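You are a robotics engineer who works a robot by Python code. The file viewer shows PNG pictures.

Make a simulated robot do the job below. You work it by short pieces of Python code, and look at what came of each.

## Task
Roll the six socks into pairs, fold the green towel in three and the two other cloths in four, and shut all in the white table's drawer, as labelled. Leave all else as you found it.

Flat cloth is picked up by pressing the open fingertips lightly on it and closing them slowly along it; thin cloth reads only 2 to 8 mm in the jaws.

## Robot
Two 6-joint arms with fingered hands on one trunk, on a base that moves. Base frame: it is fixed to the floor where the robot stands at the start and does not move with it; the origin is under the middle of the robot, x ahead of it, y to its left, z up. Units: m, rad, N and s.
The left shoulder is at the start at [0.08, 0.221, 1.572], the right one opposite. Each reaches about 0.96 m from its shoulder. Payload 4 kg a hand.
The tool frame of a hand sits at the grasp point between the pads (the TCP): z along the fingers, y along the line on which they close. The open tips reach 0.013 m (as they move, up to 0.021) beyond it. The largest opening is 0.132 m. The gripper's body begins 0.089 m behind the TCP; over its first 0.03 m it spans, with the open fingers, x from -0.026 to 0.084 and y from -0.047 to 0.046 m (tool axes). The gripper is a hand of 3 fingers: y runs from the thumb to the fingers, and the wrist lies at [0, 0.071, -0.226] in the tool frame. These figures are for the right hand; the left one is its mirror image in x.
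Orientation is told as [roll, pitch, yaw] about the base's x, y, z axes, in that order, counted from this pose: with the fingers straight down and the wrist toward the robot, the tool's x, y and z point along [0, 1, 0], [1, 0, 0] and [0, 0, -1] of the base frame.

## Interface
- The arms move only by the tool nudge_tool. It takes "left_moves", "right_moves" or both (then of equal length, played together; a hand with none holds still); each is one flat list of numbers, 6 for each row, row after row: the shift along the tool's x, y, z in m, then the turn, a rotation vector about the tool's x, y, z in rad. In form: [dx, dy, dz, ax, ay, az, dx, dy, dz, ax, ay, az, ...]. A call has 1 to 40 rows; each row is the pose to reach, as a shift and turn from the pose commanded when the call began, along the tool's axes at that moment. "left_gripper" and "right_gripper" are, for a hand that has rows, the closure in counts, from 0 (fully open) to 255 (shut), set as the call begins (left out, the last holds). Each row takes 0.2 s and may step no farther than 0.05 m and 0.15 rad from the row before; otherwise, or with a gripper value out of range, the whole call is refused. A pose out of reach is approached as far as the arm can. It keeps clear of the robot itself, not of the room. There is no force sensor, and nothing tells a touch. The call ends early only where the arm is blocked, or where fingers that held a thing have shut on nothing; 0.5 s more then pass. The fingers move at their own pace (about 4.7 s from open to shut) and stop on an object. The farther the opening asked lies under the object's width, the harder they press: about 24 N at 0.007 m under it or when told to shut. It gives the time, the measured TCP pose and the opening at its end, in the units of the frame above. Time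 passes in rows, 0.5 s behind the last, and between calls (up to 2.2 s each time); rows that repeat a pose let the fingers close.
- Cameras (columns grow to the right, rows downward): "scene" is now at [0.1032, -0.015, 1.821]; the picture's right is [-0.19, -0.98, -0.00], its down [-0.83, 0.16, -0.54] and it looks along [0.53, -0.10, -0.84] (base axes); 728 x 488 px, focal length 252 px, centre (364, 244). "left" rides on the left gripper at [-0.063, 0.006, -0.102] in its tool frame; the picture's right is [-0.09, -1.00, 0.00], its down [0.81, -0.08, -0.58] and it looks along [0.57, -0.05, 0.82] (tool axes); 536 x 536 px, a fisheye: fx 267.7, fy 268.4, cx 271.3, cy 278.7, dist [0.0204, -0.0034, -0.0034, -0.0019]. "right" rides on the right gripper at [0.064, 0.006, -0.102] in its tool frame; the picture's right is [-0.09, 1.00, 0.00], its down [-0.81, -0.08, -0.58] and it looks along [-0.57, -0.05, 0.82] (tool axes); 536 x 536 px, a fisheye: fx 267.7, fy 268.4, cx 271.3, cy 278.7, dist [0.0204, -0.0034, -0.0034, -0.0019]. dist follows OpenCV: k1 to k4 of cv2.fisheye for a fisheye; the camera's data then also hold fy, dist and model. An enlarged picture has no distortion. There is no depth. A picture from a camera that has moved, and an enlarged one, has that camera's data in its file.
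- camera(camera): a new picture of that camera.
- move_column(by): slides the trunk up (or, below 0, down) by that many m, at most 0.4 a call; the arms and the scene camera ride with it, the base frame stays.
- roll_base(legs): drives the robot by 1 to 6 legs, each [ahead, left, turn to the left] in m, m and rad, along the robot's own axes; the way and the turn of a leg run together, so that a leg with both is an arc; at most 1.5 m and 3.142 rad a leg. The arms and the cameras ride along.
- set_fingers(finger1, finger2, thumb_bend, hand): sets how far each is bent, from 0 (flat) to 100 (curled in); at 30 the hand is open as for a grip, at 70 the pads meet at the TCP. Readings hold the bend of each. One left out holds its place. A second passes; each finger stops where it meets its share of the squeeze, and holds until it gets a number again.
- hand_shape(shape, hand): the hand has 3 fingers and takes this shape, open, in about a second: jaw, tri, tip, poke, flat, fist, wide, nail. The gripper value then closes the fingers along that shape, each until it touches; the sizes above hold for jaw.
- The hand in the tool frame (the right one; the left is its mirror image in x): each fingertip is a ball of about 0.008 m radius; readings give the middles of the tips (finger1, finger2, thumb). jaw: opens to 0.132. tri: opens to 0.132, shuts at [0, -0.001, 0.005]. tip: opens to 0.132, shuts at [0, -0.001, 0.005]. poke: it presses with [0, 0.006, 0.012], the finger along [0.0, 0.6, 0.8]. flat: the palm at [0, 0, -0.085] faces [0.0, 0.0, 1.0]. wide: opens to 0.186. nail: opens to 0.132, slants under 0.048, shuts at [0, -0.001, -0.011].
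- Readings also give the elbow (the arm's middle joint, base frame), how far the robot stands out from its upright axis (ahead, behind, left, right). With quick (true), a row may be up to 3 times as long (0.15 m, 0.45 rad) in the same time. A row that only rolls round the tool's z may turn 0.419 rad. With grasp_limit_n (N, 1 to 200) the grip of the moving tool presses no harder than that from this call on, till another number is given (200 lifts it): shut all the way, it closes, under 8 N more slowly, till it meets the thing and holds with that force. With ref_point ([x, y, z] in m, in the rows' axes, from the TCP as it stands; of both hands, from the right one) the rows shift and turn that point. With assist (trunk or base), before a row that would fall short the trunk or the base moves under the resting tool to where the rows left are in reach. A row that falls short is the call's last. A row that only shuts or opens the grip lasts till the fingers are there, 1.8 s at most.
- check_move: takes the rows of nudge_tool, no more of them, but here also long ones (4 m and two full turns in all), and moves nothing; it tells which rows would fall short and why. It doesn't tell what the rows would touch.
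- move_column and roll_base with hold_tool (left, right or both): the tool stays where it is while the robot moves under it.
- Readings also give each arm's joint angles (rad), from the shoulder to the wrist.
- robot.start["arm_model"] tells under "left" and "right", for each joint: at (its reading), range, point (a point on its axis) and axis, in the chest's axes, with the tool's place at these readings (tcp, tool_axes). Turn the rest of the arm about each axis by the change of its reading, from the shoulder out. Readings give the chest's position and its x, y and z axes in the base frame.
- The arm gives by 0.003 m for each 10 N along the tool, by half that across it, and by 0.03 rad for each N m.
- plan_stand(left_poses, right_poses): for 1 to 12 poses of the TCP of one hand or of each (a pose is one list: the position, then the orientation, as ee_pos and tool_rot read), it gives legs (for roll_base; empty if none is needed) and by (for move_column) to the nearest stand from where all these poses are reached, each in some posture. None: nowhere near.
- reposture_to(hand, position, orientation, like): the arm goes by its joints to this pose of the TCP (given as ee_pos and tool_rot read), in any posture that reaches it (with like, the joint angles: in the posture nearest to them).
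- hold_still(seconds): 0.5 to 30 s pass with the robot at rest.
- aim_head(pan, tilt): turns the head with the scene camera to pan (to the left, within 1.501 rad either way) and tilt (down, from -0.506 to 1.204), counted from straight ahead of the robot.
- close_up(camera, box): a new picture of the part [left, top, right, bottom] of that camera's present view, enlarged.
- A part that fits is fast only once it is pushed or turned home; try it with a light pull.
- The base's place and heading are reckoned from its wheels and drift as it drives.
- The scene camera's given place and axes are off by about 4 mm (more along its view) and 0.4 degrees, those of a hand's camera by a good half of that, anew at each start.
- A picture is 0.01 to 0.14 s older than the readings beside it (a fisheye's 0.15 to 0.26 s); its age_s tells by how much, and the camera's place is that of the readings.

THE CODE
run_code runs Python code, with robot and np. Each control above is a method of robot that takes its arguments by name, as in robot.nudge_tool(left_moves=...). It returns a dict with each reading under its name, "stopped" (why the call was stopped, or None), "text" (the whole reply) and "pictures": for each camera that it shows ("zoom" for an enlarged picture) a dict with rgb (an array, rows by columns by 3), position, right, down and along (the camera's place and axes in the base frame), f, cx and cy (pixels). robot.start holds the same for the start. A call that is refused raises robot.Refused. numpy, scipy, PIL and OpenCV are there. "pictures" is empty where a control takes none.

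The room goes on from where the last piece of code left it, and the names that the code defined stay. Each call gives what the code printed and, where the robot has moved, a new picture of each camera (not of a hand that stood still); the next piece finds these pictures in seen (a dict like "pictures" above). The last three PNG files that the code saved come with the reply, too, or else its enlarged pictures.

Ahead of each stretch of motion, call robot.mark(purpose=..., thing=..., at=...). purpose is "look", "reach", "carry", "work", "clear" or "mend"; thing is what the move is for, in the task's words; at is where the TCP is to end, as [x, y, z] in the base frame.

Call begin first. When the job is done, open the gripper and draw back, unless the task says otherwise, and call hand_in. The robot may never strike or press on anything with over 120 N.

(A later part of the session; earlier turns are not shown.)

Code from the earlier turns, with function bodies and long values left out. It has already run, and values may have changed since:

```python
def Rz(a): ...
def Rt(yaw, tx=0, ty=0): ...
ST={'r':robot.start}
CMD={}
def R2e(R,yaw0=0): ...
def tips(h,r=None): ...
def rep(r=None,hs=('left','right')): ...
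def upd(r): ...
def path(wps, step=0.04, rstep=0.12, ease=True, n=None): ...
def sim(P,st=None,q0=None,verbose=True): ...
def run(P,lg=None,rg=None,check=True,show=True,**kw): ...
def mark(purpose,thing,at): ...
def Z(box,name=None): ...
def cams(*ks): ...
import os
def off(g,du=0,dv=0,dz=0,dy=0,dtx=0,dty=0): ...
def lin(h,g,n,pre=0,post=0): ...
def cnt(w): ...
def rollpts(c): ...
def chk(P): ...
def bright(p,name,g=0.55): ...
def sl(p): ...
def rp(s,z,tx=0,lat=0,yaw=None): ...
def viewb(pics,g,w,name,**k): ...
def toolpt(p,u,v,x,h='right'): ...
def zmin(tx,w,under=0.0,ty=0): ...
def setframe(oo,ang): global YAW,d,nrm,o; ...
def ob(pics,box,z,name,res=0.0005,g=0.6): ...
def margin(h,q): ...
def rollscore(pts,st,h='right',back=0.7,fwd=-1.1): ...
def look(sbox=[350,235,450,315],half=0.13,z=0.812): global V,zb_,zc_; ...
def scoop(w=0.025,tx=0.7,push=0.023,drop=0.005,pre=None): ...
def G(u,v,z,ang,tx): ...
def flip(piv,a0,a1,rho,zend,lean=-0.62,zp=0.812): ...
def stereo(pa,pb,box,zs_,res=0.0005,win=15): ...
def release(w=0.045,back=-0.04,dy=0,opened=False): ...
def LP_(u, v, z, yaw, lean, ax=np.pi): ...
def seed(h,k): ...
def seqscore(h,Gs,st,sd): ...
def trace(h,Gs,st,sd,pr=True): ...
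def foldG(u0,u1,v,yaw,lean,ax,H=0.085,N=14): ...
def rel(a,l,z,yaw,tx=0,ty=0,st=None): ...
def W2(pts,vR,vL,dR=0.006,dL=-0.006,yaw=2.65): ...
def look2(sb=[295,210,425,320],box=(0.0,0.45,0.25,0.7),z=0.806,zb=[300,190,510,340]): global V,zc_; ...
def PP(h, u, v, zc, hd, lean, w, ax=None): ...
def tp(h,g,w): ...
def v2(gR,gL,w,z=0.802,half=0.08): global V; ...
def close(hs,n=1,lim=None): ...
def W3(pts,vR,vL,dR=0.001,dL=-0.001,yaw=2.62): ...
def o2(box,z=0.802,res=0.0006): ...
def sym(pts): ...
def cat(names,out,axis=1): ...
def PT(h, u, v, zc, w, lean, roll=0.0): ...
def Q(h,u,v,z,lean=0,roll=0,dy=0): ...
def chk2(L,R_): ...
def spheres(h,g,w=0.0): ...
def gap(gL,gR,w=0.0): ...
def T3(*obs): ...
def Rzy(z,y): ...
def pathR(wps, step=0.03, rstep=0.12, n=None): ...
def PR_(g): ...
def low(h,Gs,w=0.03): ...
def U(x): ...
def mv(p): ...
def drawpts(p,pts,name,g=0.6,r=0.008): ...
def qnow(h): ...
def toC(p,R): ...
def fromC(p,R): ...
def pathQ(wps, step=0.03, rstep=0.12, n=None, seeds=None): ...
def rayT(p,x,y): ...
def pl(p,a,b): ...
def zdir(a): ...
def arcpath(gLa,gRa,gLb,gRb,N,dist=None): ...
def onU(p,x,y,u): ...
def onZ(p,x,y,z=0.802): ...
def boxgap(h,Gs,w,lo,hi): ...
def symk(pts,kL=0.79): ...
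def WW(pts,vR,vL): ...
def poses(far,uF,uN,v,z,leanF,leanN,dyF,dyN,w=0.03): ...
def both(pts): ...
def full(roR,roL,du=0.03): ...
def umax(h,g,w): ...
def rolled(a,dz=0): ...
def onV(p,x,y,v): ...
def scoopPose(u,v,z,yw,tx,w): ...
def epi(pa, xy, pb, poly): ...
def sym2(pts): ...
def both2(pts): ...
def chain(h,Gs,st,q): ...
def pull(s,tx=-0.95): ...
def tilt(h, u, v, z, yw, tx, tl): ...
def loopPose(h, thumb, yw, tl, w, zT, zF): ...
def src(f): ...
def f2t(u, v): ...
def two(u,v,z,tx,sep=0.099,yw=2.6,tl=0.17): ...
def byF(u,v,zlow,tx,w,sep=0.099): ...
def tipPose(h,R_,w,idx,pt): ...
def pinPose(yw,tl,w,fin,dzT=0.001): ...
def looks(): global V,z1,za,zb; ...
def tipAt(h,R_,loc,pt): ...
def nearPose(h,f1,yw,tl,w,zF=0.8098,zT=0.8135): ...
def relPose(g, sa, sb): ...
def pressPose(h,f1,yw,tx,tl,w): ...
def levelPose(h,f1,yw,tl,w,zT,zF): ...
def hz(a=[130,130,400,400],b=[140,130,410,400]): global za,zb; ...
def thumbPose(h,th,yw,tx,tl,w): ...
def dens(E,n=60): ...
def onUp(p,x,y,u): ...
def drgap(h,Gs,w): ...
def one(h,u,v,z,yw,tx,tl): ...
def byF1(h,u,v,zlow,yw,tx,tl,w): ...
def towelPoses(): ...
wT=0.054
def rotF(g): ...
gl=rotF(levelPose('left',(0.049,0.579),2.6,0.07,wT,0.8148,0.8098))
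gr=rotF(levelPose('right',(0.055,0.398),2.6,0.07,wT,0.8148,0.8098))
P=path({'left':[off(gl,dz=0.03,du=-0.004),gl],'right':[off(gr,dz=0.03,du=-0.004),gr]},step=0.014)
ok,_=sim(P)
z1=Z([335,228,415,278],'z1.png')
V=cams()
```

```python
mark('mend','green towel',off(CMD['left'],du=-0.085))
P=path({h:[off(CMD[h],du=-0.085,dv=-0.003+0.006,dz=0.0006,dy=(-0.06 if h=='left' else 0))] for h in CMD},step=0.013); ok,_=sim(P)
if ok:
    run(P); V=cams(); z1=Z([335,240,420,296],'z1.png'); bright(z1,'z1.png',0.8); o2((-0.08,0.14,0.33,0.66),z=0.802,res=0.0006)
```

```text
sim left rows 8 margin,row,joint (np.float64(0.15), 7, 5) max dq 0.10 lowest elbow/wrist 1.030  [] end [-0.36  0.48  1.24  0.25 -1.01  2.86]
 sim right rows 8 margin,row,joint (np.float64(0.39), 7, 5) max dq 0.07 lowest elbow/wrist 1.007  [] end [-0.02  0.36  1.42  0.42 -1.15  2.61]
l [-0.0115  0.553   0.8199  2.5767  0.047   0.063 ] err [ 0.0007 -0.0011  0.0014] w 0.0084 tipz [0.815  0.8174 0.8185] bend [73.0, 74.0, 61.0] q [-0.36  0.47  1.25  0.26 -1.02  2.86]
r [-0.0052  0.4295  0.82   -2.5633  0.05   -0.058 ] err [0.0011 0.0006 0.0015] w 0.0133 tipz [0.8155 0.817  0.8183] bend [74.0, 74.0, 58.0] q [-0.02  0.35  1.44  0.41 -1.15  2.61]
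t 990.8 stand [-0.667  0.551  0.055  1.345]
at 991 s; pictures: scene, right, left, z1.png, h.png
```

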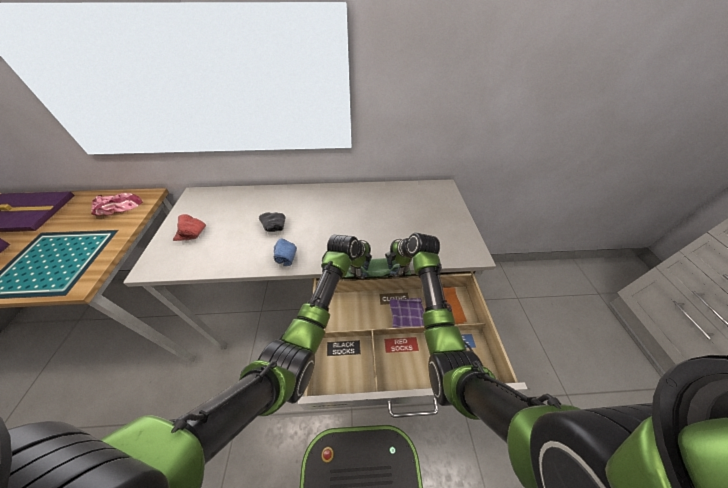

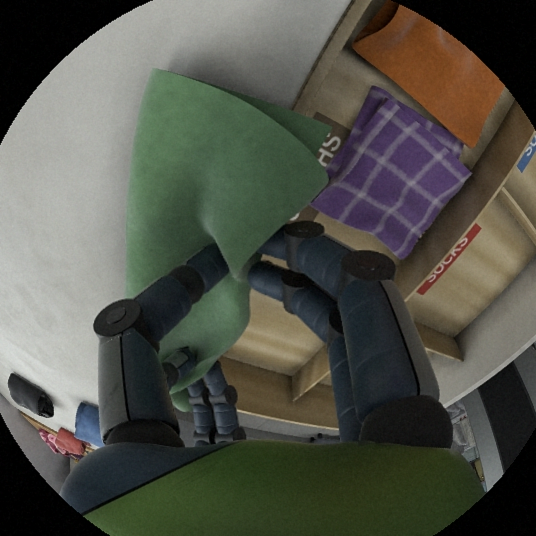

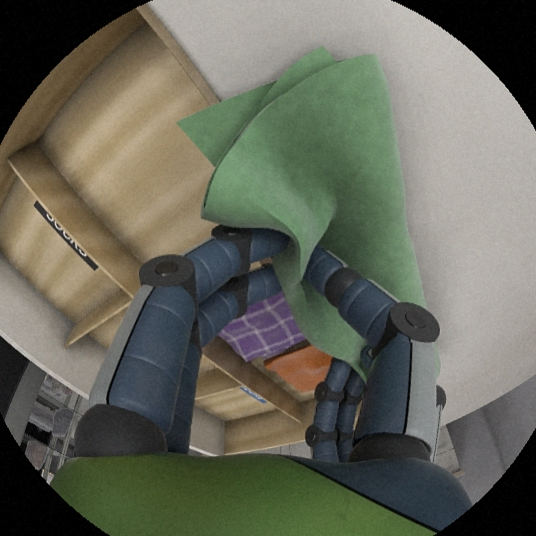

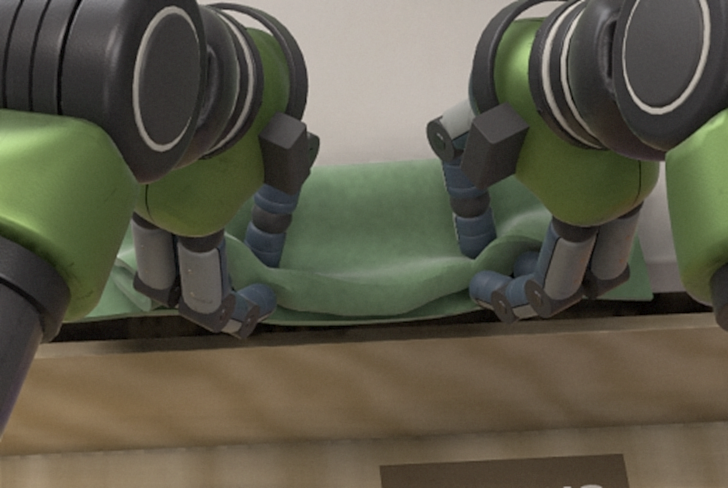

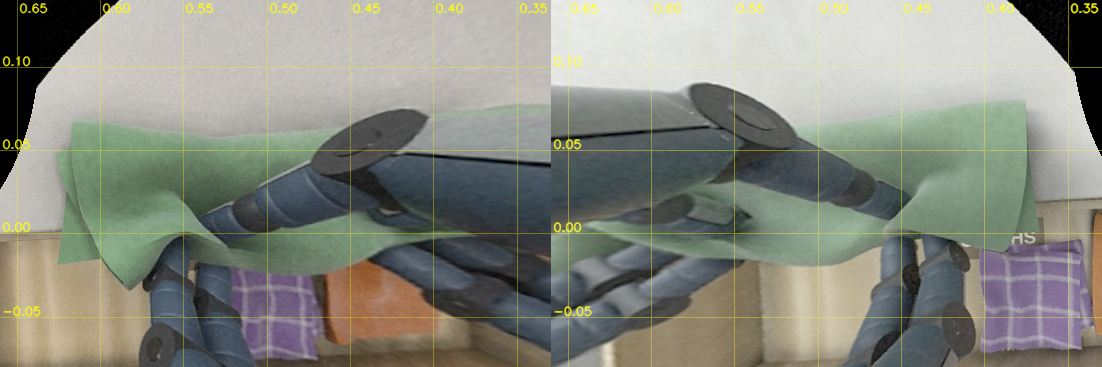

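```python
run({h:lin(h,off(CMD[h],du=-0.007),2) for h in CMD},show=False)
thL=tips('left',ST['r'])[2]; thR=tips('right',ST['r'])[2]; print(thL,thR)
def thP(h,th,yw,tx,tl,w):
    R_=Rz(0.037)@Rt(*tilt(h,0,0,0,yw,tx,tl)[3:]); return tipAt(h,R_,np.array([0,-(w/2+0.008),0.004]),th)
wS_=0.056
eL_=thP('left',(0.022,0.538,0.823),2.6,0.2,0.07,wS_); eR_=thP('right',(0.031,0.446,0.823),2.65,0.2,0.07,wS_)
print(eL_.round(3),eR_.round(3),tp('left',eL_,wS_).round(3),gap(eL_,eR_,wS_))
P={}
for h,e_ in(('left',eL_),('right',eR_)):
    G_=lin(h,e_,9); s_=np.arange(1,10)/9; G_[:,2]=CMD[h][2]+0.005*np.minimum(1,s_*5)+(e_[2]-CMD[h][2]-0.005)*s_**2; G_[:,4]=CMD[h][4]+(e_[4]-CMD[h][4])*s_**2; P[h]=G_
ok,_=sim(P)
if ok:
    run(P,lg=cnt(wS_),rg=cnt(wS_)); V=cams(); z1=Z([335,240,420,296],'z1.png'); bright(z1,'z1.png',0.8); o2((-0.08,0.14,0.33,0.66),z=0.802,res=0.0006)
    print(tips('left',ST['r']).round(4),tips('right',ST['r']).round(4))
```

```text
[-0.0006  0.5414  0.8177] [0.0084 0.4445 0.8178]
[-0.01   0.555  0.818  2.65   0.236  0.062] [-0.     0.428  0.819 -2.627  0.233 -0.063] [[-0.034  0.581  0.804]
 [-0.045  0.56   0.806]
 [ 0.022  0.538  0.822]] (0.064, (12, 12))
 sim left rows 9 margin,row,joint (np.float64(0.11), 6, 5) max dq 0.05 lowest elbow/wrist 1.007  [] end [-0.36  0.36  1.36  0.27 -0.82  2.88]
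 sim right rows 9 margin,row,joint (np.float64(0.37), 1, 5) max dq 0.04 lowest elbow/wrist 0.993  [] end [ 0.01  0.26  1.5   0.52 -0.97  2.57]
l [-0.0095  0.5553  0.8188  2.6517  0.234   0.059 ] err [0.0001 0.0001 0.0003] w 0.0564 tipz [0.8042 0.8058 0.8237] bend [53.0, 53.0, 52.0] q [-0.36  0.35  1.38  0.26 -0.83  2.89]
r [ 0.0001  0.4274  0.8188 -2.6293  0.23   -0.063 ] err [ 0.0003 -0.0007  0.0002] w 0.0555 tipz [0.804  0.8062 0.8231] bend [53.0, 53.0, 53.0] q [ 0.01  0.26  1.52  0.51 -0.98  2.58]
t 994.0 stand [-0.667  0.551  0.055  1.345]
[[-0.0336  0.5809  0.8042]
 [-0.0447  0.5597  0.8058]
 [ 0.0224  0.5375  0.8237]] [[-0.0228  0.4011  0.804 ]
 [-0.0353  0.4218  0.8062]
 [ 0.0324  0.4459  0.8231]]
at 994 s; pictures: scene, right, left, z1.png, h.png
```

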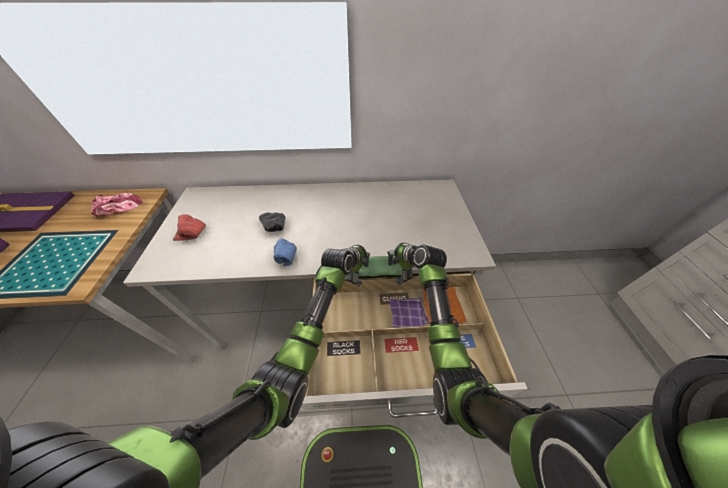

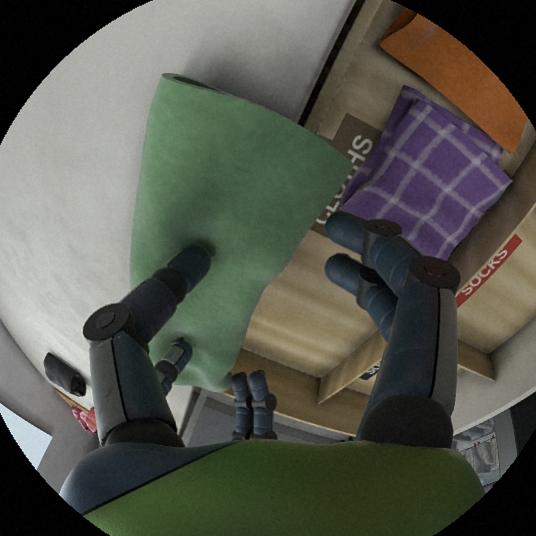

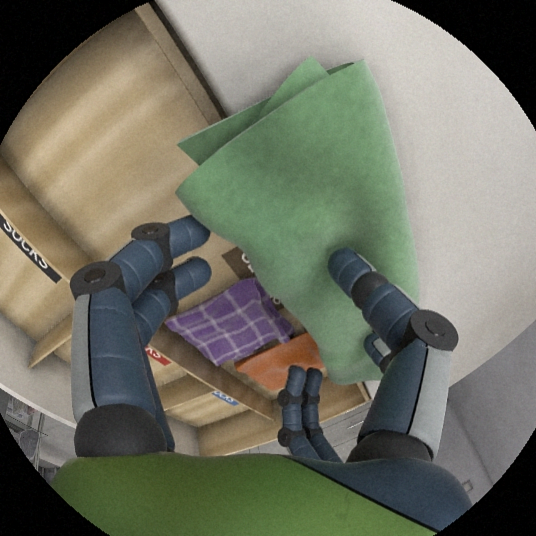

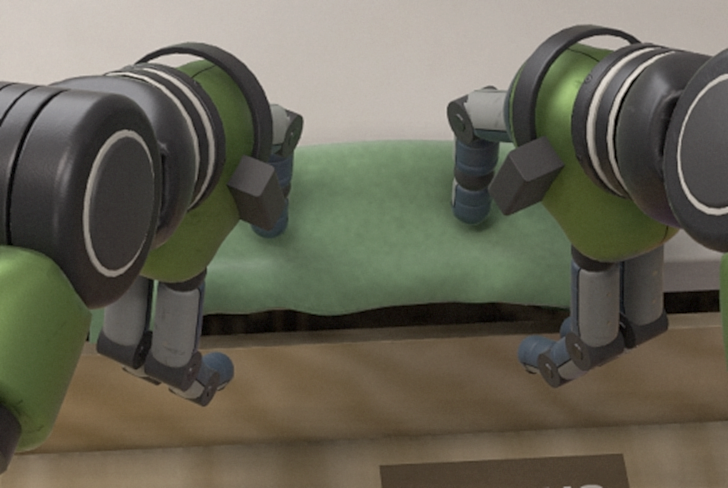

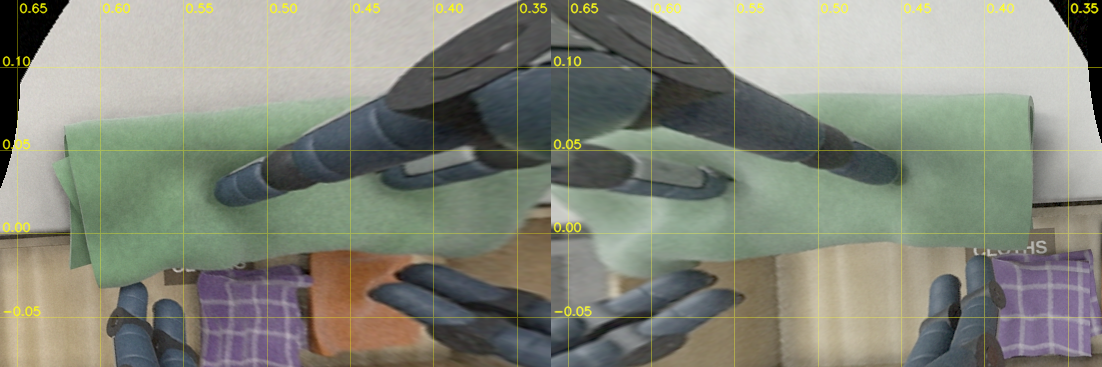

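```python
wS2=0.066
eL_=thP('left',(0.020,0.538,0.8205),2.62,0.5,0.07,wS2); eR_=thP('right',(0.029,0.446,0.8205),2.72,0.5,0.07,wS2)
print(tp('left',eL_,wS2).round(3),tp('right',eR_,wS2).round(3),gap(eL_,eR_,wS2))
P={}
for h,e_,th_,y0,y1 in(('left',eL_,(0.022,0.538,0.823),2.6,2.62),('right',eR_,(0.031,0.446,0.823),2.65,2.72)):
    e0=np.array(th_); e1=e0+np.array([-0.002,0,-0.0025]); G_=[]
    for i,s_ in enumerate((0.0,0.15,0.4,0.65,0.88,1.0)):
        w=min(wS2,wS_+0.005*(i+0.5)); G_.append(thP(h,e0+(e1-e0)*s_,y0+(y1-y0)*s_,0.2+0.3*s_,0.07,w))
    P[h]=np.array(G_)
ok,_=sim(P); print(drgap('left',P['left'],wS2),drgap('right',P['right'],wS2))
if ok:
    run(P,lg=cnt(wS2),rg=cnt(wS2)); V=cams(); z1=Z([335,240,420,296],'z1.png'); bright(z1,'z1.png',0.8); hz([130,110,430,410],[110,110,410,410])
    print(tips('left',ST['r']).round(4),tips('right',ST['r']).round(4))
```

```text
[[-0.038  0.579  0.777]
 [-0.049  0.558  0.779]
 [ 0.02   0.538  0.82 ]] [[-0.03   0.407  0.778]
 [-0.041  0.428  0.779]
 [ 0.029  0.446  0.82 ]] (0.074, (13, 13))
 sim left rows 6 margin,row,joint (np.float64(0.12), 0, 5) max dq 0.10 lowest elbow/wrist 0.962  [] end [-0.35  0.19  1.42  0.48 -0.43  2.69]
 sim right rows 6 margin,row,joint (np.float64(0.44), 0, 5) max dq 0.09 lowest elbow/wrist 0.964  [] end [ 0.03  0.1   1.55  0.82 -0.62  2.33]
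{'back': 0.037, 'top': 0.011, 'div': 0.131, 'floor': 0.096, 'sideR': 0.416, 'sideL': 0.133, 'front': 0.23, 'd1': 0.274, 'd2': 0.139} {'back': 0.036, 'top': 0.011, 'div': 0.133, 'floor': 0.096, 'sideR': 0.24, 'sideL': 0.288, 'front': 0.228, 'd1': 0.156, 'd2': 0.168}
l [-0.0135  0.5548  0.803   2.6977  0.532   0.072 ] err [-0.0001  0.0003 -0.0001] w 0.0652 tipz [0.778  0.7789 0.8215] bend [50.0, 50.0, 50.0] q [-0.35  0.18  1.44  0.47 -0.44  2.7 ]
r [-0.0049  0.4302  0.8037 -2.7113  0.529  -0.072 ] err [ 0.0002 -0.0002  0.0004] w 0.0655 tipz [0.7773 0.7781 0.8215] bend [50.0, 50.0, 50.0] q [ 0.04  0.09  1.56  0.82 -0.62  2.32]
t 996.0 stand [-0.667  0.551  0.055  1.345]
[[-0.0376  0.5791  0.778 ]
 [-0.049   0.5586  0.7789]
 [ 0.0208  0.5376  0.8215]] [[-0.0279  0.4071  0.7773]
 [-0.0391  0.4281  0.7781]
 [ 0.0291  0.4466  0.8215]]
at 996 s; pictures: scene, right, left, z1.png, h2.png
```

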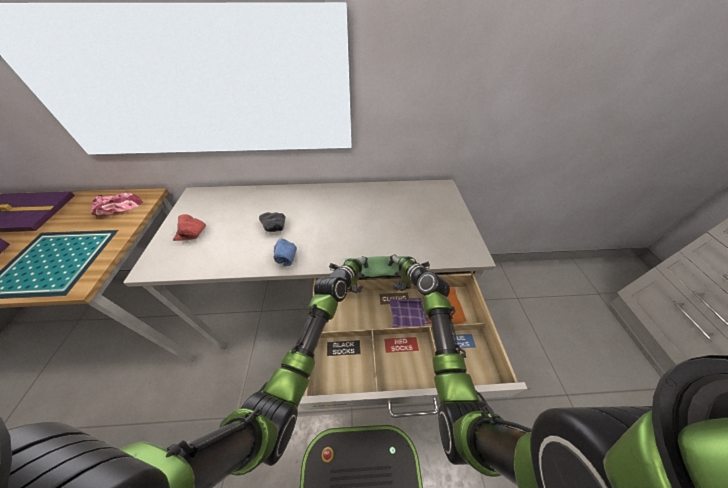

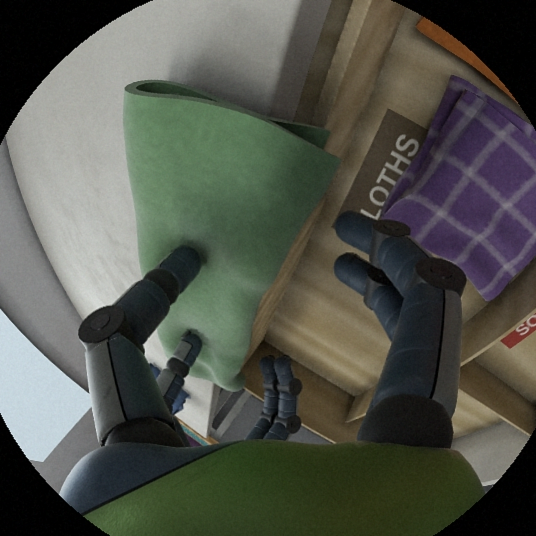

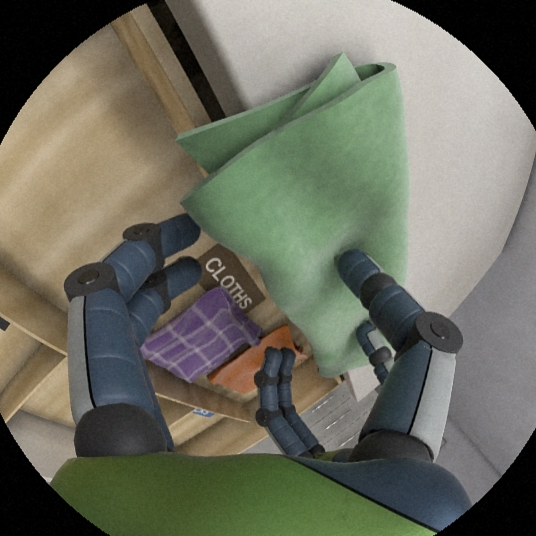

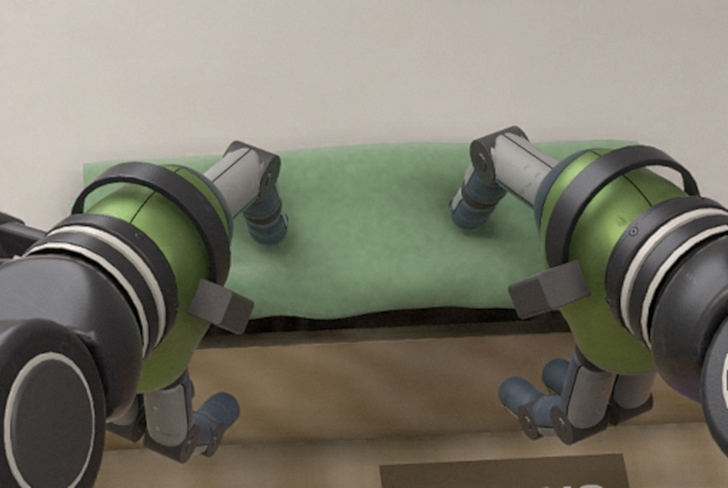

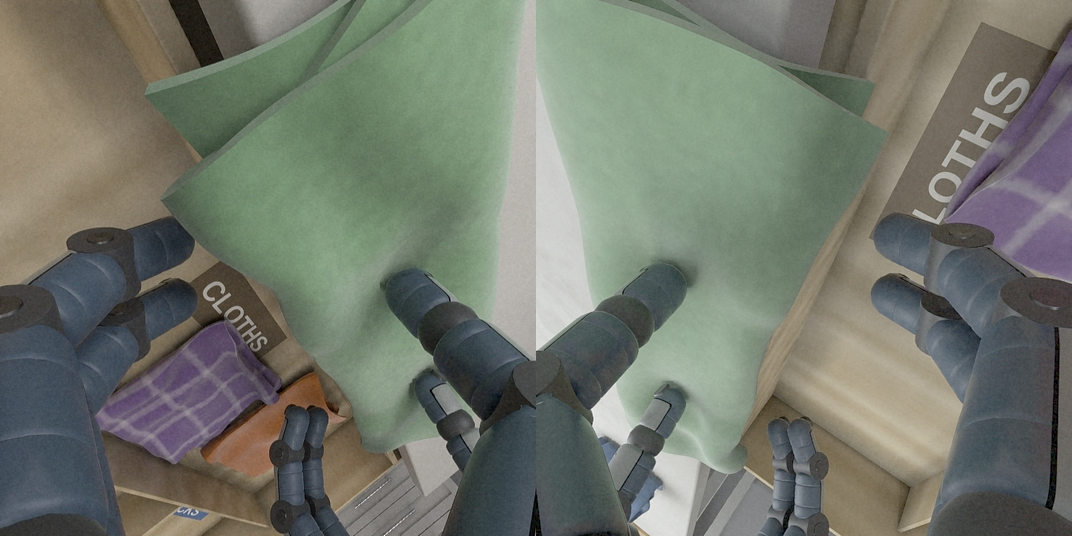

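```python
print('edge L',[onZ(V['left'],x,y,0.8005)[:2].tolist() for x,y in[(165,2),(196,58),(226,113)]])
print('edge R',[onZ(V['right'],x,y,0.8005)[:2].tolist() for x,y in[(300,2),(286,60),(273,115)]])
for z_ in(0.802,0.795): print('flap',z_,onZ(V['left'],177,140,z_),onZ(V['left'],208,172,z_),onZ(V['right'],329,131,z_),onZ(V['right'],323,147,z_))
print('cams',rayT(V['left'],268,268)[0].round(3),rayT(V['right'],268,268)[0].round(3))
```

```text
edge L [[-0.0096, 0.6626], [-0.0082, 0.6418], [-0.0065, 0.6217]]
edge R [[0.0206, 0.3306], [0.0184, 0.3514], [0.0166, 0.3712]]
flap 0.802 [-0.024   0.6219  0.802 ] [-0.0202  0.6073  0.802 ] [-0.004   0.3673  0.802 ] [-0.0043  0.3731  0.802 ]
flap 0.795 [-0.0233  0.6202  0.795 ] [-0.0191  0.6043  0.795 ] [-0.0022  0.3693  0.795 ] [-0.0026  0.3756  0.795 ]
cams [-0.033  0.642  0.884] [-0.024  0.344  0.884]
at 996 s; pictures: none, as the robot has not moved
```

```python
wS3=0.043
P={}
for h,e0,e1,yw in(('left',(0.020,0.538,0.8205),(0.020,0.551,0.820),2.62),('right',(0.029,0.446,0.8205),(0.036,0.433,0.820),2.72)):
    e0=np.array(e0); e1=np.array(e1); G_=[]
    for i,(s_,dz_) in enumerate(zip((0.05,0.3,0.6,0.9,1.0,1.0),(0.003,0.0035,0.0035,0.003,0.001,0))):
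        w=max(wS3,wS2-0.0056*(i+0.7)); G_.append(thP(h,e0+(e1-e0)*s_+[0,0,dz_],yw,0.5+0.17*min(1,(i+1)/4.5),0.07,w))
    P[h]=np.array(G_); print(tp(h,P[h][-1],wS3).round(4))
ok,_=sim(P); print(drgap('left',P['left'][-1:],wS3),drgap('right',P['right'][-1:],wS3))
if ok:
    run(P,lg=cnt(wS3),rg=cnt(wS3),grasp_limit_n=12); V=cams(); z1=Z([335,240,420,296],'z1.png'); bright(z1,'z1.png',0.8); hz([130,110,430,410],[110,110,410,410])
    print(tips('left',ST['r']).round(4),tips('right',ST['r']).round(4))
```

```text
[[-0.0147  0.5802  0.7804]
 [-0.0259  0.559   0.7818]
 [ 0.0206  0.5507  0.8192]]
[[ 0.0003  0.4047  0.7806]
 [-0.0103  0.4262  0.7821]
 [ 0.0366  0.4333  0.8192]]
 sim left rows 6 margin,row,joint (np.float64(0.37), 0, 5) max dq 0.16 lowest elbow/wrist 0.931  [] end [-0.32  0.16  1.37  1.04 -0.26  2.14]
 sim right rows 6 margin,row,joint (np.float64(0.52), 2, 1) max dq 0.11 lowest elbow/wrist 0.932  [] end [ 0.07  0.09  1.46  1.25 -0.52  1.91]
{'back': 0.021, 'top': 0.011, 'div': 0.137, 'floor': 0.099, 'sideR': 0.431, 'sideL': 0.119, 'front': 0.202, 'd1': 0.286, 'd2': 0.149} {'back': 0.017, 'top': 0.009, 'div': 0.144, 'floor': 0.099, 'sideR': 0.212, 'sideL': 0.301, 'front': 0.204, 'd1': 0.152, 'd2': 0.185}
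l [-0.003   0.562   0.8046  2.7097  0.702   0.078 ] err [-0.0004  0.0001  0.0006] w 0.0429 tipz [0.7804 0.7829 0.8216] bend [57.0, 57.0, 57.0] q [-0.32  0.15  1.39  1.   -0.26  2.17]
r [ 0.0126  0.4228  0.8051 -2.7323  0.698  -0.086 ] err [-0.0004  0.      0.001 ] w 0.0314 tipz [0.7871 0.7888 0.818 ] bend [62.0, 62.0, 60.0] q [ 0.08  0.09  1.48  1.24 -0.52  1.92]
t 997.7 stand [-0.667  0.551  0.055  1.345]
[[-0.015   0.5807  0.7804]
 [-0.026   0.559   0.7829]
 [ 0.021   0.5505  0.8216]] [[ 0.0051  0.4075  0.7871]
 [-0.0054  0.4283  0.7888]
 [ 0.0307  0.4306  0.818 ]]
at 998 s; pictures: scene, right, left, z1.png, h2.png
```

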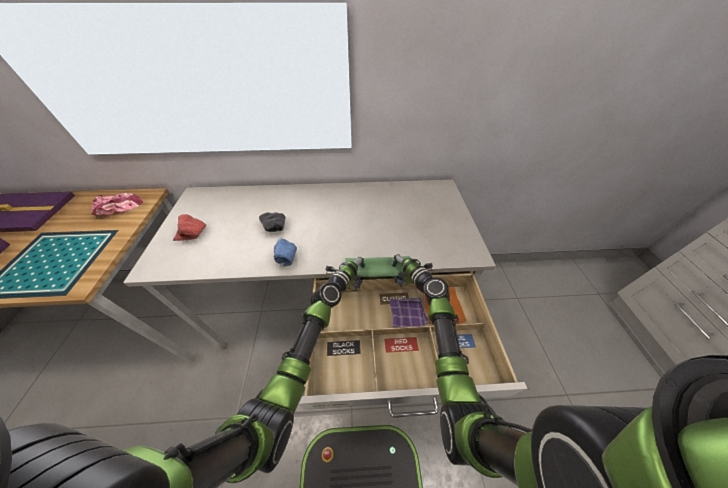

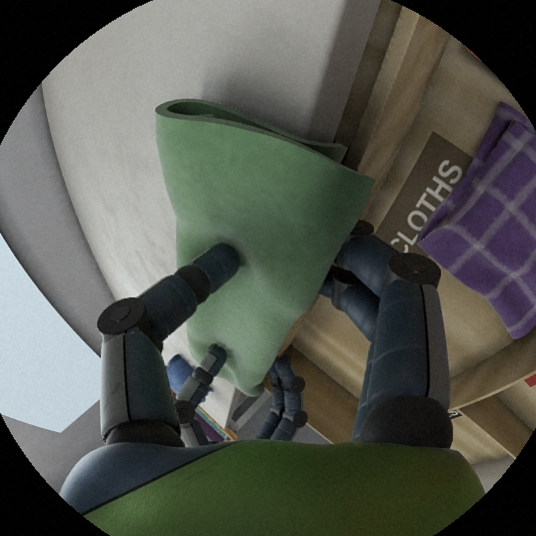

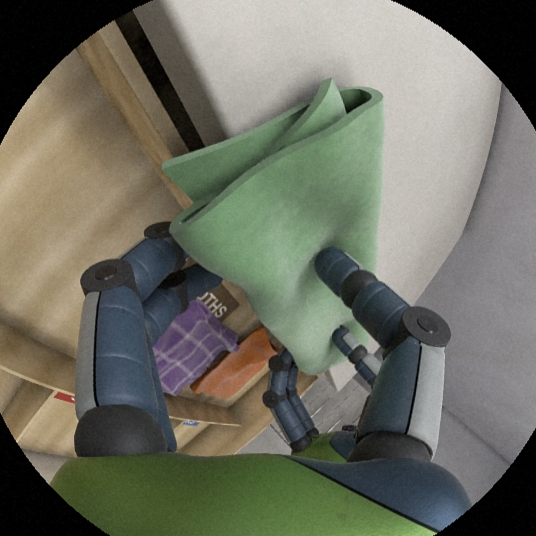

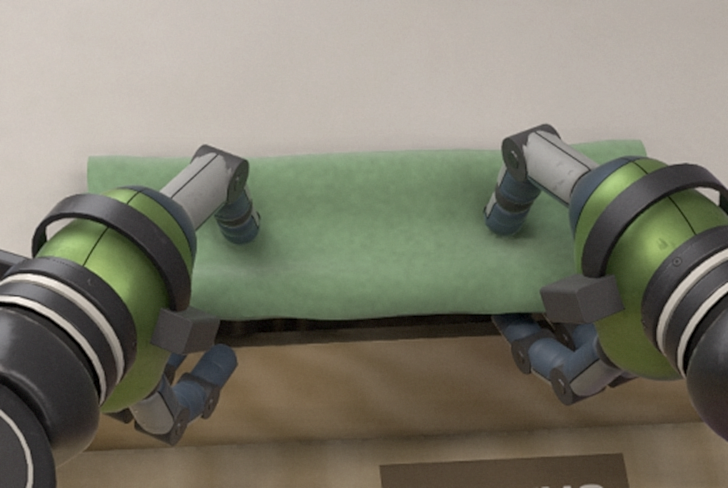

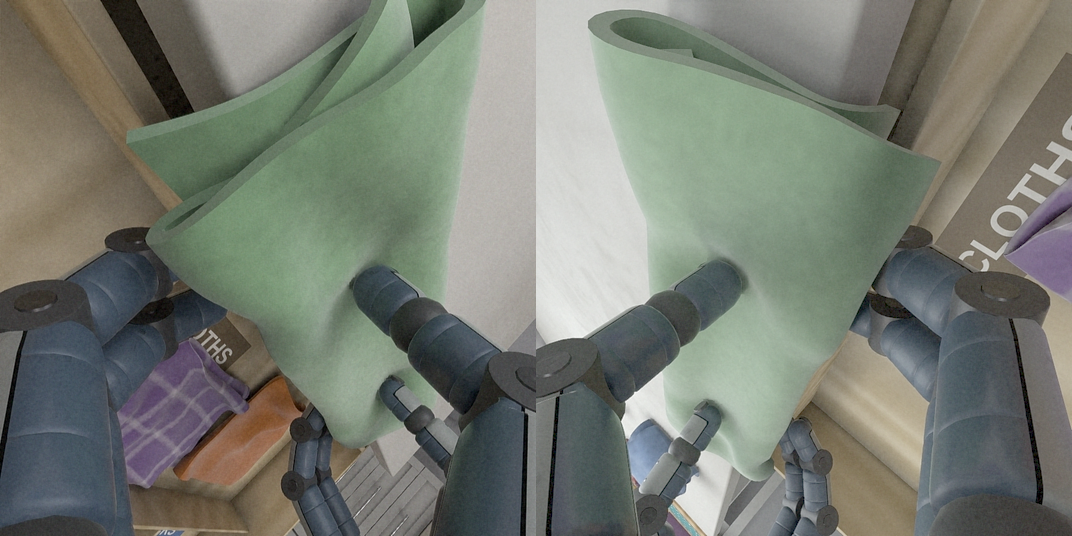

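```python
fL_=thP('left',(0.001,0.553,0.819),2.62,0.62,0.07,0.008); fR_=thP('right',(0.016,0.429,0.8185),2.72,0.62,0.07,0.008)
print(CMD['left'].round(3),fL_.round(3),tp('left',fL_,0.008).round(3)); print(CMD['right'].round(3),fR_.round(3),tp('right',fR_,0.008).round(3))
P={'left':lin('left',fL_,6,post=2),'right':lin('right',fR_,4,post=4)}; ok,_=sim(P)
if ok:
    mark('work','green towel',fL_)
    run(P,lg=255,rg=255,grasp_limit_n=12); V=cams(); z1=Z([335,240,420,296],'z1.png'); bright(z1,'z1.png',0.8); hz([130,70,430,370],[110,70,410,370])
    print(tips('left',ST['r']).round(4),tips('right',ST['r']).round(4))
```

```text
[-0.003  0.562  0.804  2.707  0.703  0.08 ] [-0.01   0.558  0.815  2.702  0.654  0.076] [[-0.01   0.571  0.803]
 [-0.021  0.55   0.804]
 [ 0.002  0.553  0.818]]
[ 0.013  0.423  0.804 -2.736  0.697 -0.083] [ 0.005  0.424  0.814 -2.73   0.647 -0.08 ] [[ 0.004  0.411  0.802]
 [-0.006  0.432  0.804]
 [ 0.017  0.429  0.818]]
 sim left rows 8 margin,row,joint (np.float64(0.54), 5, 5) max dq 0.06 lowest elbow/wrist 0.934  [] end [-0.33  0.15  1.44  0.72 -0.32  2.46]
 sim right rows 8 margin,row,joint (np.float64(0.51), 2, 1) max dq 0.05 lowest elbow/wrist 0.937  [] end [ 0.07  0.08  1.53  1.06 -0.55  2.1 ]
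l [-0.0098  0.5585  0.815   2.7007  0.653   0.077 ] err [-0.0001  0.0002  0.0001] w 0.0 tipz [0.8056 0.8072 0.8201] bend [70.0, 70.0, 68.0] q [-0.33  0.15  1.45  0.72 -0.33  2.46]
r [ 0.005   0.4237  0.8144 -2.7303  0.651  -0.082 ] err [-0.0001 -0.0002 -0.    ] w 0.0141 tipz [0.8039 0.8052 0.8202] bend [68.0, 69.0, 66.0] q [ 0.07  0.07  1.54  1.06 -0.55  2.1 ]
t 1000.0 stand [-0.667  0.551  0.055  1.345]
[[-0.0056  0.5698  0.8056]
 [-0.0167  0.5485  0.8072]
 [ 0.0034  0.552   0.8201]] [[ 0.004   0.4115  0.8039]
 [-0.0061  0.4322  0.8052]
 [ 0.0161  0.4285  0.8202]]
at 1001 s; pictures: scene, right, left, z1.png, h2.png
```

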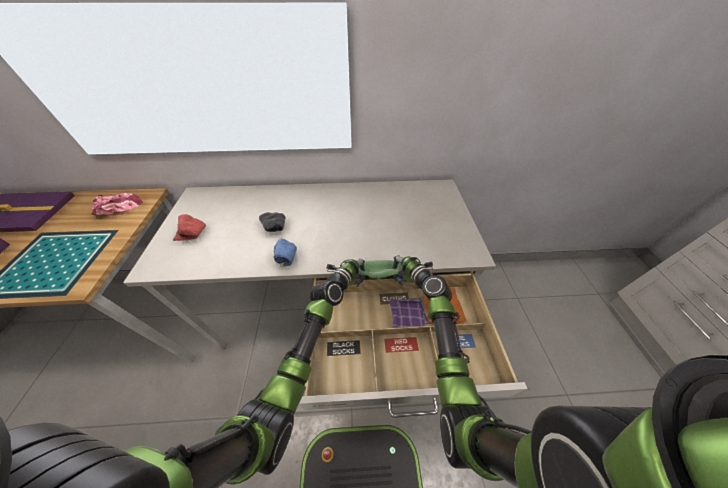

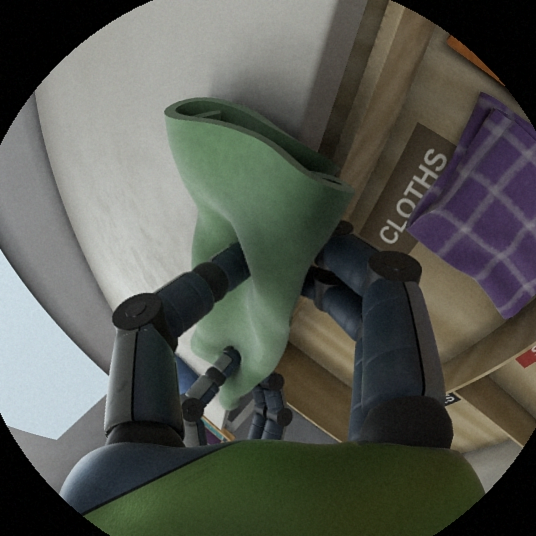

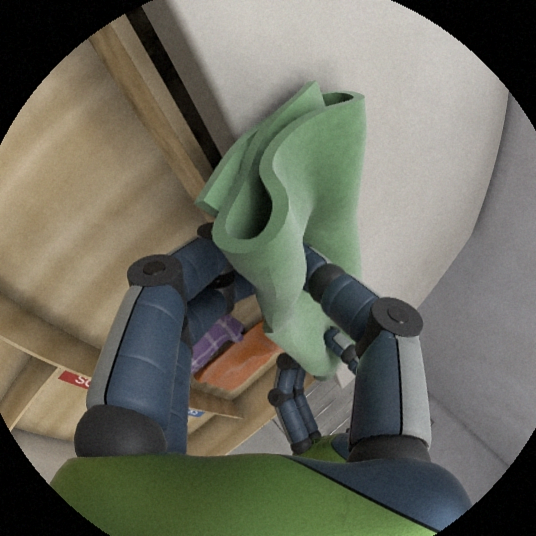

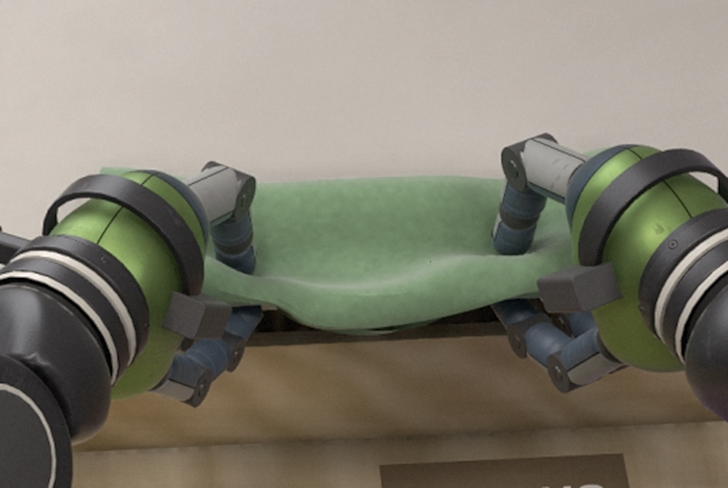

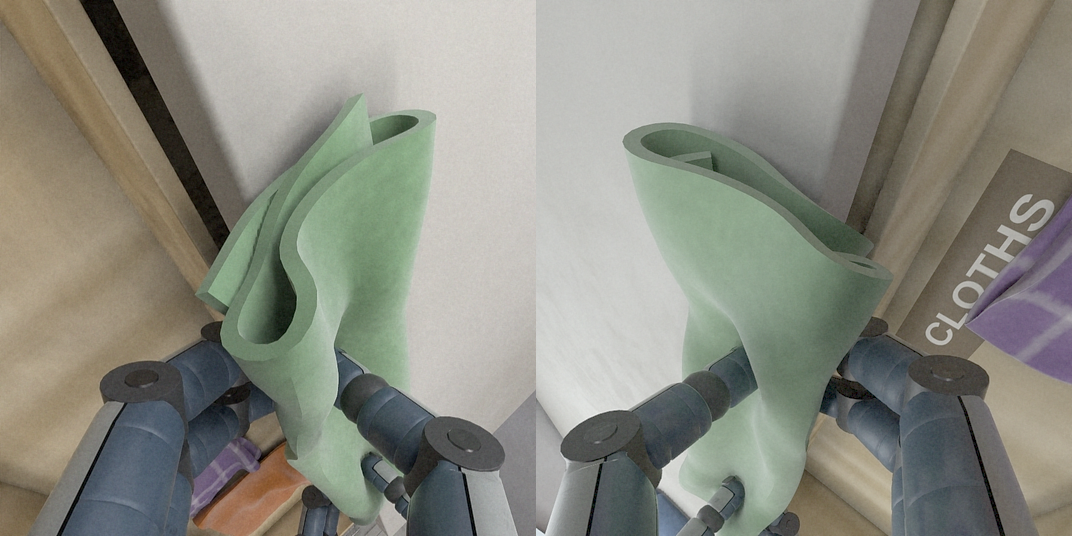

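```python
mark('carry','green towel',[-0.1,0.65,0.70])
P={h:lin(h,off(CMD[h],du=-0.002,dz=0.016),4,post=2) for h in CMD}
run(P); V=cams(); z1=Z([335,236,420,292],'z1.png'); bright(z1,'z1.png',0.8); hz([130,70,430,370],[110,70,410,370])
print(tips('left',ST['r']).round(4),tips('right',ST['r']).round(4))
```

```text
l [-0.0115  0.5588  0.8311  2.7007  0.653   0.077 ] err [0.0002 0.0004 0.0002] w 0.0002 tipz [0.8233 0.8239 0.8357] bend [71.0, 71.0, 68.0] q [-0.33  0.14  1.51  0.63 -0.37  2.56]
r [ 0.0038  0.4238  0.8308 -2.7303  0.651  -0.082 ] err [ 0.0006 -0.0001  0.0004] w 0.0141 tipz [0.8203 0.823  0.8366] bend [69.0, 69.0, 66.0] q [ 0.06  0.07  1.6   1.   -0.58  2.18]
t 1002.3 stand [-0.667  0.551  0.055  1.345]
[[-0.0068  0.5686  0.8233]
 [-0.0197  0.5483  0.8239]
 [ 0.0015  0.5525  0.8357]] [[ 0.0027  0.4116  0.8203]
 [-0.0085  0.4319  0.823 ]
 [ 0.0148  0.4286  0.8366]]
at 1002 s; pictures: scene, right, left, z1.png, h2.png
```

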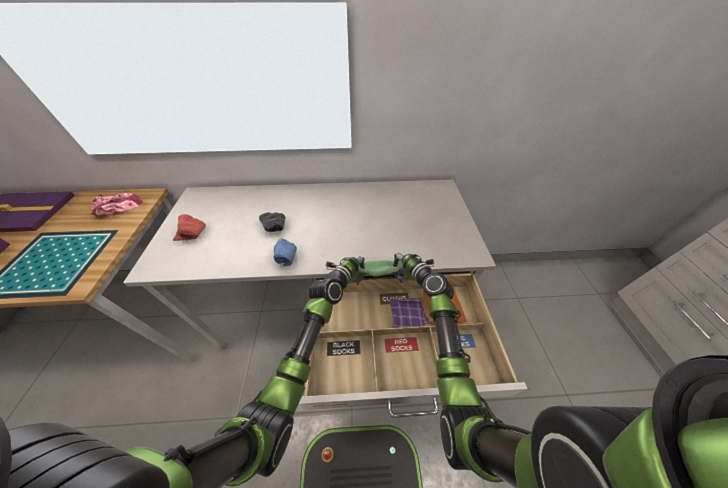

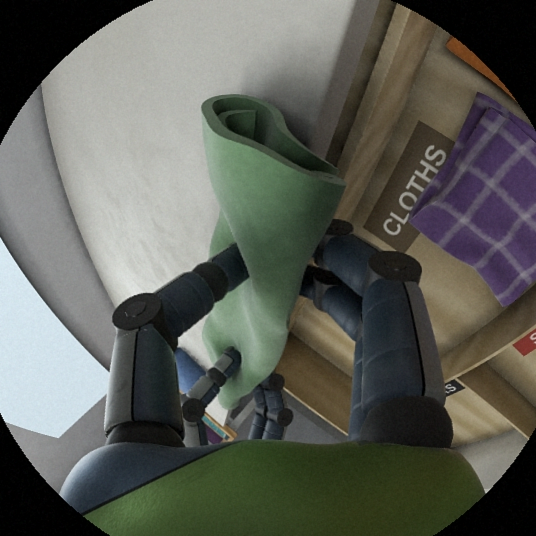

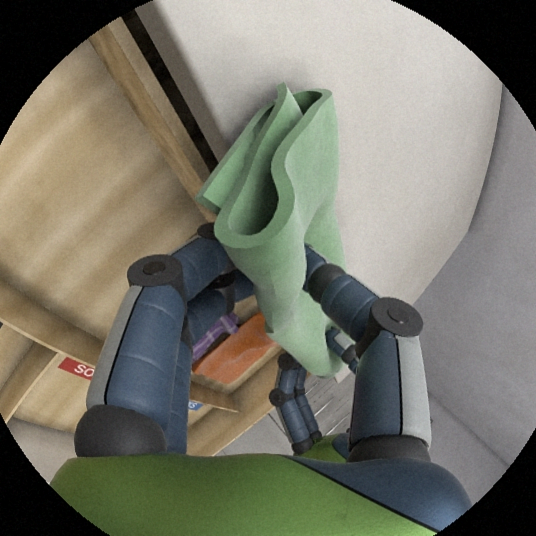

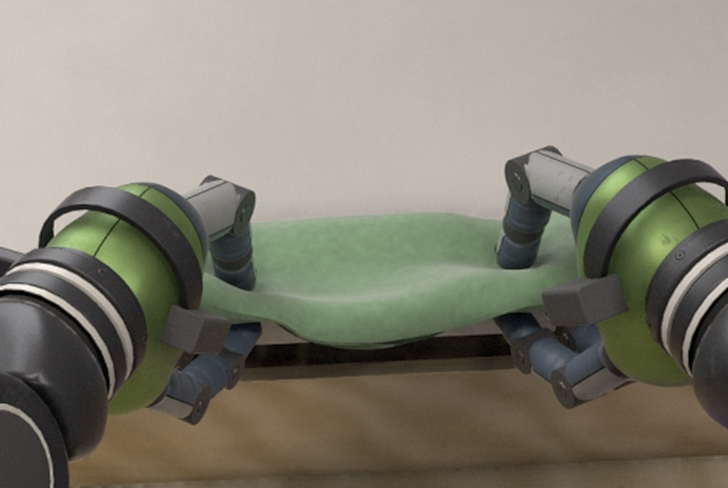

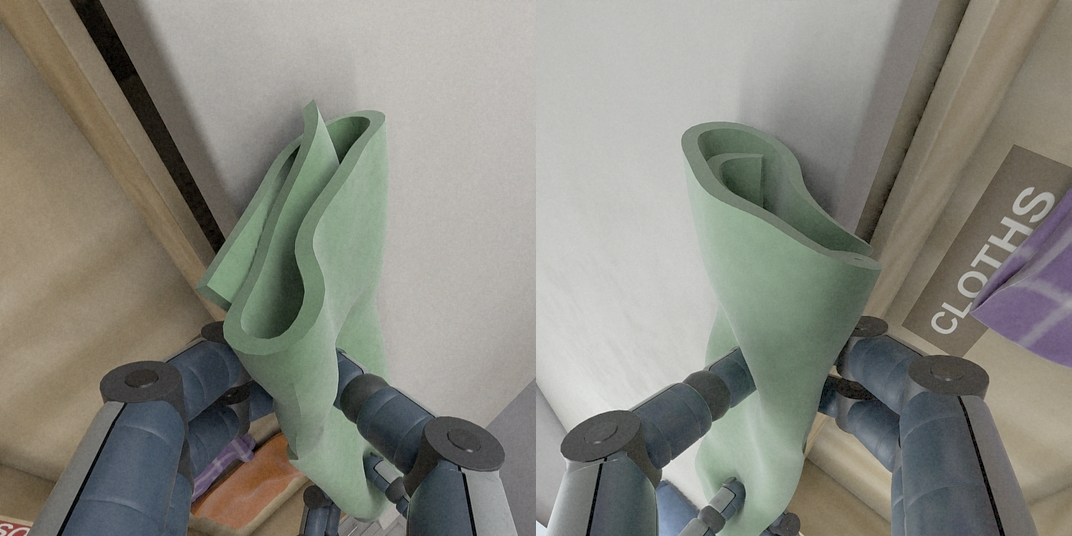

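```python
ob(V['left'],(-0.22,0.04,0.50,0.80),0.673,'l.png',0.0006,0.9); ob(V['right'],(-0.22,0.04,0.22,0.52),0.673,'r.png',0.0006,0.6); cat(['l.png','r.png'],'h.png'); os.remove('l.png'); os.remove('r.png')
z2=Z([285,270,430,345],'z2.png'); ob(z2,(-0.22,0.06,0.30,0.80),0.673,'o.png',0.0006,0.8); os.remove('z2.png')
```

```text
at 1002 s; pictures: h.png, o.png
```

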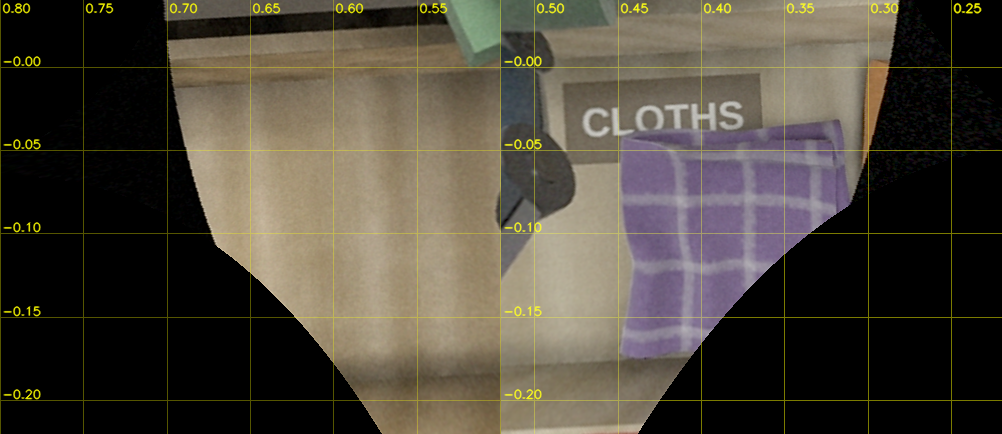

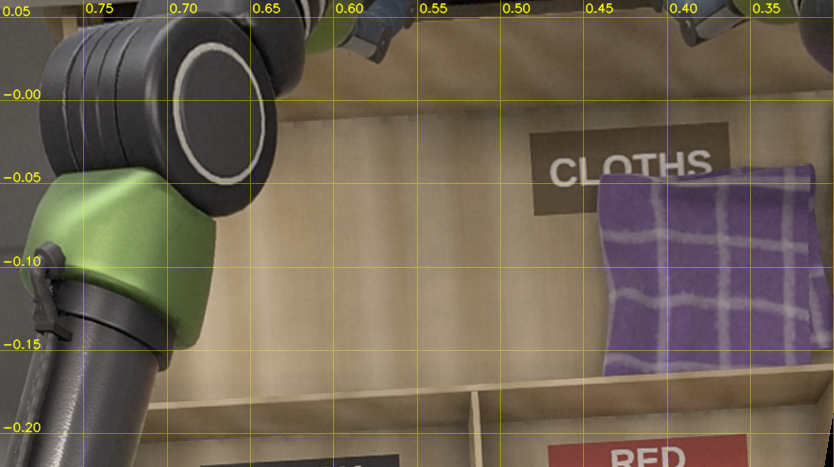

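```python
FR=0.055
def f2t(u,v): return u-FR*(v-0.42)-0.001
def one(h,u,v,z,yw,tx,tl):
    g=tilt(h,0,0,0,yw,tx,tl); return np.r_[f2t(u,v),v,z,R2e(Rz(FR)@Rt(*g[3:]),g[3])]
def drgap(h,Gs,w,keys=None):
    out={}
    B={'back':((0.008,0.05,0.6),(0.03,0.78,0.757)),'top':((0.014,0.02,0.773),(0.6,1.43,0.801)),'div':((-0.184,0.08,0.6),(-0.176,0.75,0.712)),
       'floor':((-0.4,0.08,0.6),(0.02,0.75,0.673)),'sideR':((-0.4,0.09,0.6),(0.02,0.109,0.755)),'sideL':((-0.4,0.72,0.6),(0.02,0.742,0.755)),
       'front':((-0.405,0.05,0.6),(-0.383,0.77,0.767)),'d1':((-0.385,0.305,0.6),(-0.18,0.315,0.712)),'d2':((-0.385,0.51,0.6),(-0.18,0.52,0.712))}
    for k,(lo,hi) in B.items():
        if keys and k not in keys: continue
        m=9
        for g in Gs:
            c,r_=spheres(h,g,w); c=c.copy(); c[:,0]+=FR*(c[:,1]-0.42)+0.001
            if k in('sideR','sideL','d1','d2'): c[:,1]-=FR*(c[:,0]+0.18)
            dd=np.linalg.norm(np.maximum(0,np.maximum(np.array(lo)-c,c-np.array(hi))),axis=1)-r_; m=min(m,dd.min())
        out[k]=round(float(m),3)
    return out
print({h:(CMD[h][0]-f2t(0,CMD[h][1])).round(4) for h in CMD})
def tw2(u,dv,z,tx): return {'left':one('left',u-0.002,0.5584+dv,z,2.62,tx,0.05),'right':one('right',u+0.002,0.4239+dv,z,2.70,tx,0.05)}
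W_=[tw2(-0.03,0.012,0.838,0.6),tw2(-0.053,0.05,0.82,0.56),tw2(-0.055,0.085,0.775,0.52),tw2(-0.055,0.091,0.735,0.5),tw2(-0.06,0.091,0.712,0.5),tw2(-0.071,0.091,0.697,0.5)]
P=path({h:[w[h] for w in W_] for h in CMD},step=0.017); ok,_=sim(P); print(chk(P),len(P['left']))
for h in P: print(drgap(h,P[h],0.005))
```

```text
{'left': np.float64(-0.0031), 'right': np.float64(0.0044)}
 sim left rows 15 margin,row,joint (np.float64(0.29), 2, 5) max dq 0.10 lowest elbow/wrist 0.858  [] end [-0.17 -0.01  1.35  1.18 -0.37  1.91]
 sim right rows 15 margin,row,joint (np.float64(0.39), 5, 1) max dq 0.11 lowest elbow/wrist 0.858  [] end [-0.2  -0.    1.35  1.07 -0.28  2.04]
True 15
{'back': 0.04, 'top': 0.024, 'div': 0.038, 'floor': 0.006, 'sideR': 0.431, 'sideL': 0.011, 'front': 0.117, 'd1': 0.29, 'd2': 0.139}
{'back': 0.035, 'top': 0.021, 'div': 0.04, 'floor': 0.006, 'sideR': 0.242, 'sideL': 0.193, 'front': 0.115, 'd1': 0.116, 'd2': 0.047}
at 1002 s; pictures: scene
```

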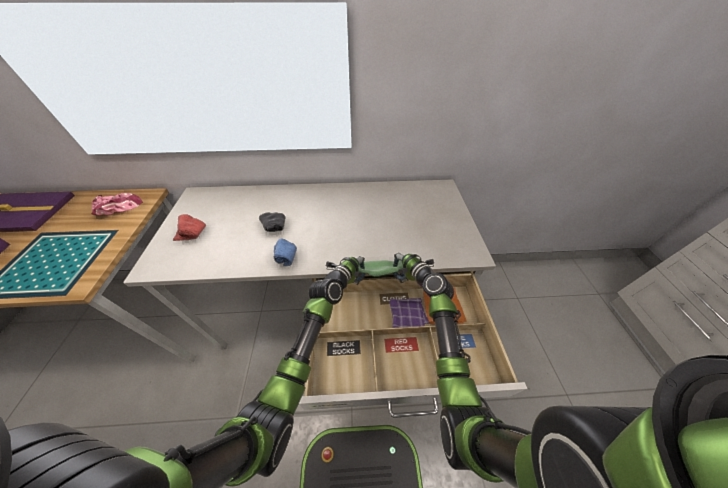

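```python
W1=W_[:3]+[tw2(-0.055,0.091,0.745,0.5)]
P=path({h:[w[h] for w in W1] for h in CMD},step=0.017)
run(P); V=cams(); z1=Z([300,262,400,328],'z1.png'); bright(z1,'z1.png',0.8); hz([130,70,430,370],[110,70,410,370])
```

```text
l [-0.0709  0.6494  0.7456  2.6977  0.524   0.049 ] err [-0.0002  0.      0.0006] w 0.0002 tipz [0.7368 0.7378 0.7483] bend [71.0, 71.0, 68.0] q [-0.17 -0.    1.5   0.89 -0.45  2.22]
r [-0.0589  0.5147  0.7449 -2.6643  0.52   -0.049 ] err [ 0.0003 -0.0002 -0.0001] w 0.0131 tipz [0.735  0.7375 0.7489] bend [68.0, 69.0, 66.0] q [-0.19  0.    1.5   0.75 -0.38  2.37]
t 1005.2 stand [-0.667  0.551  0.055  1.345]
at 1005 s; pictures: scene, right, left, z1.png, h2.png
```

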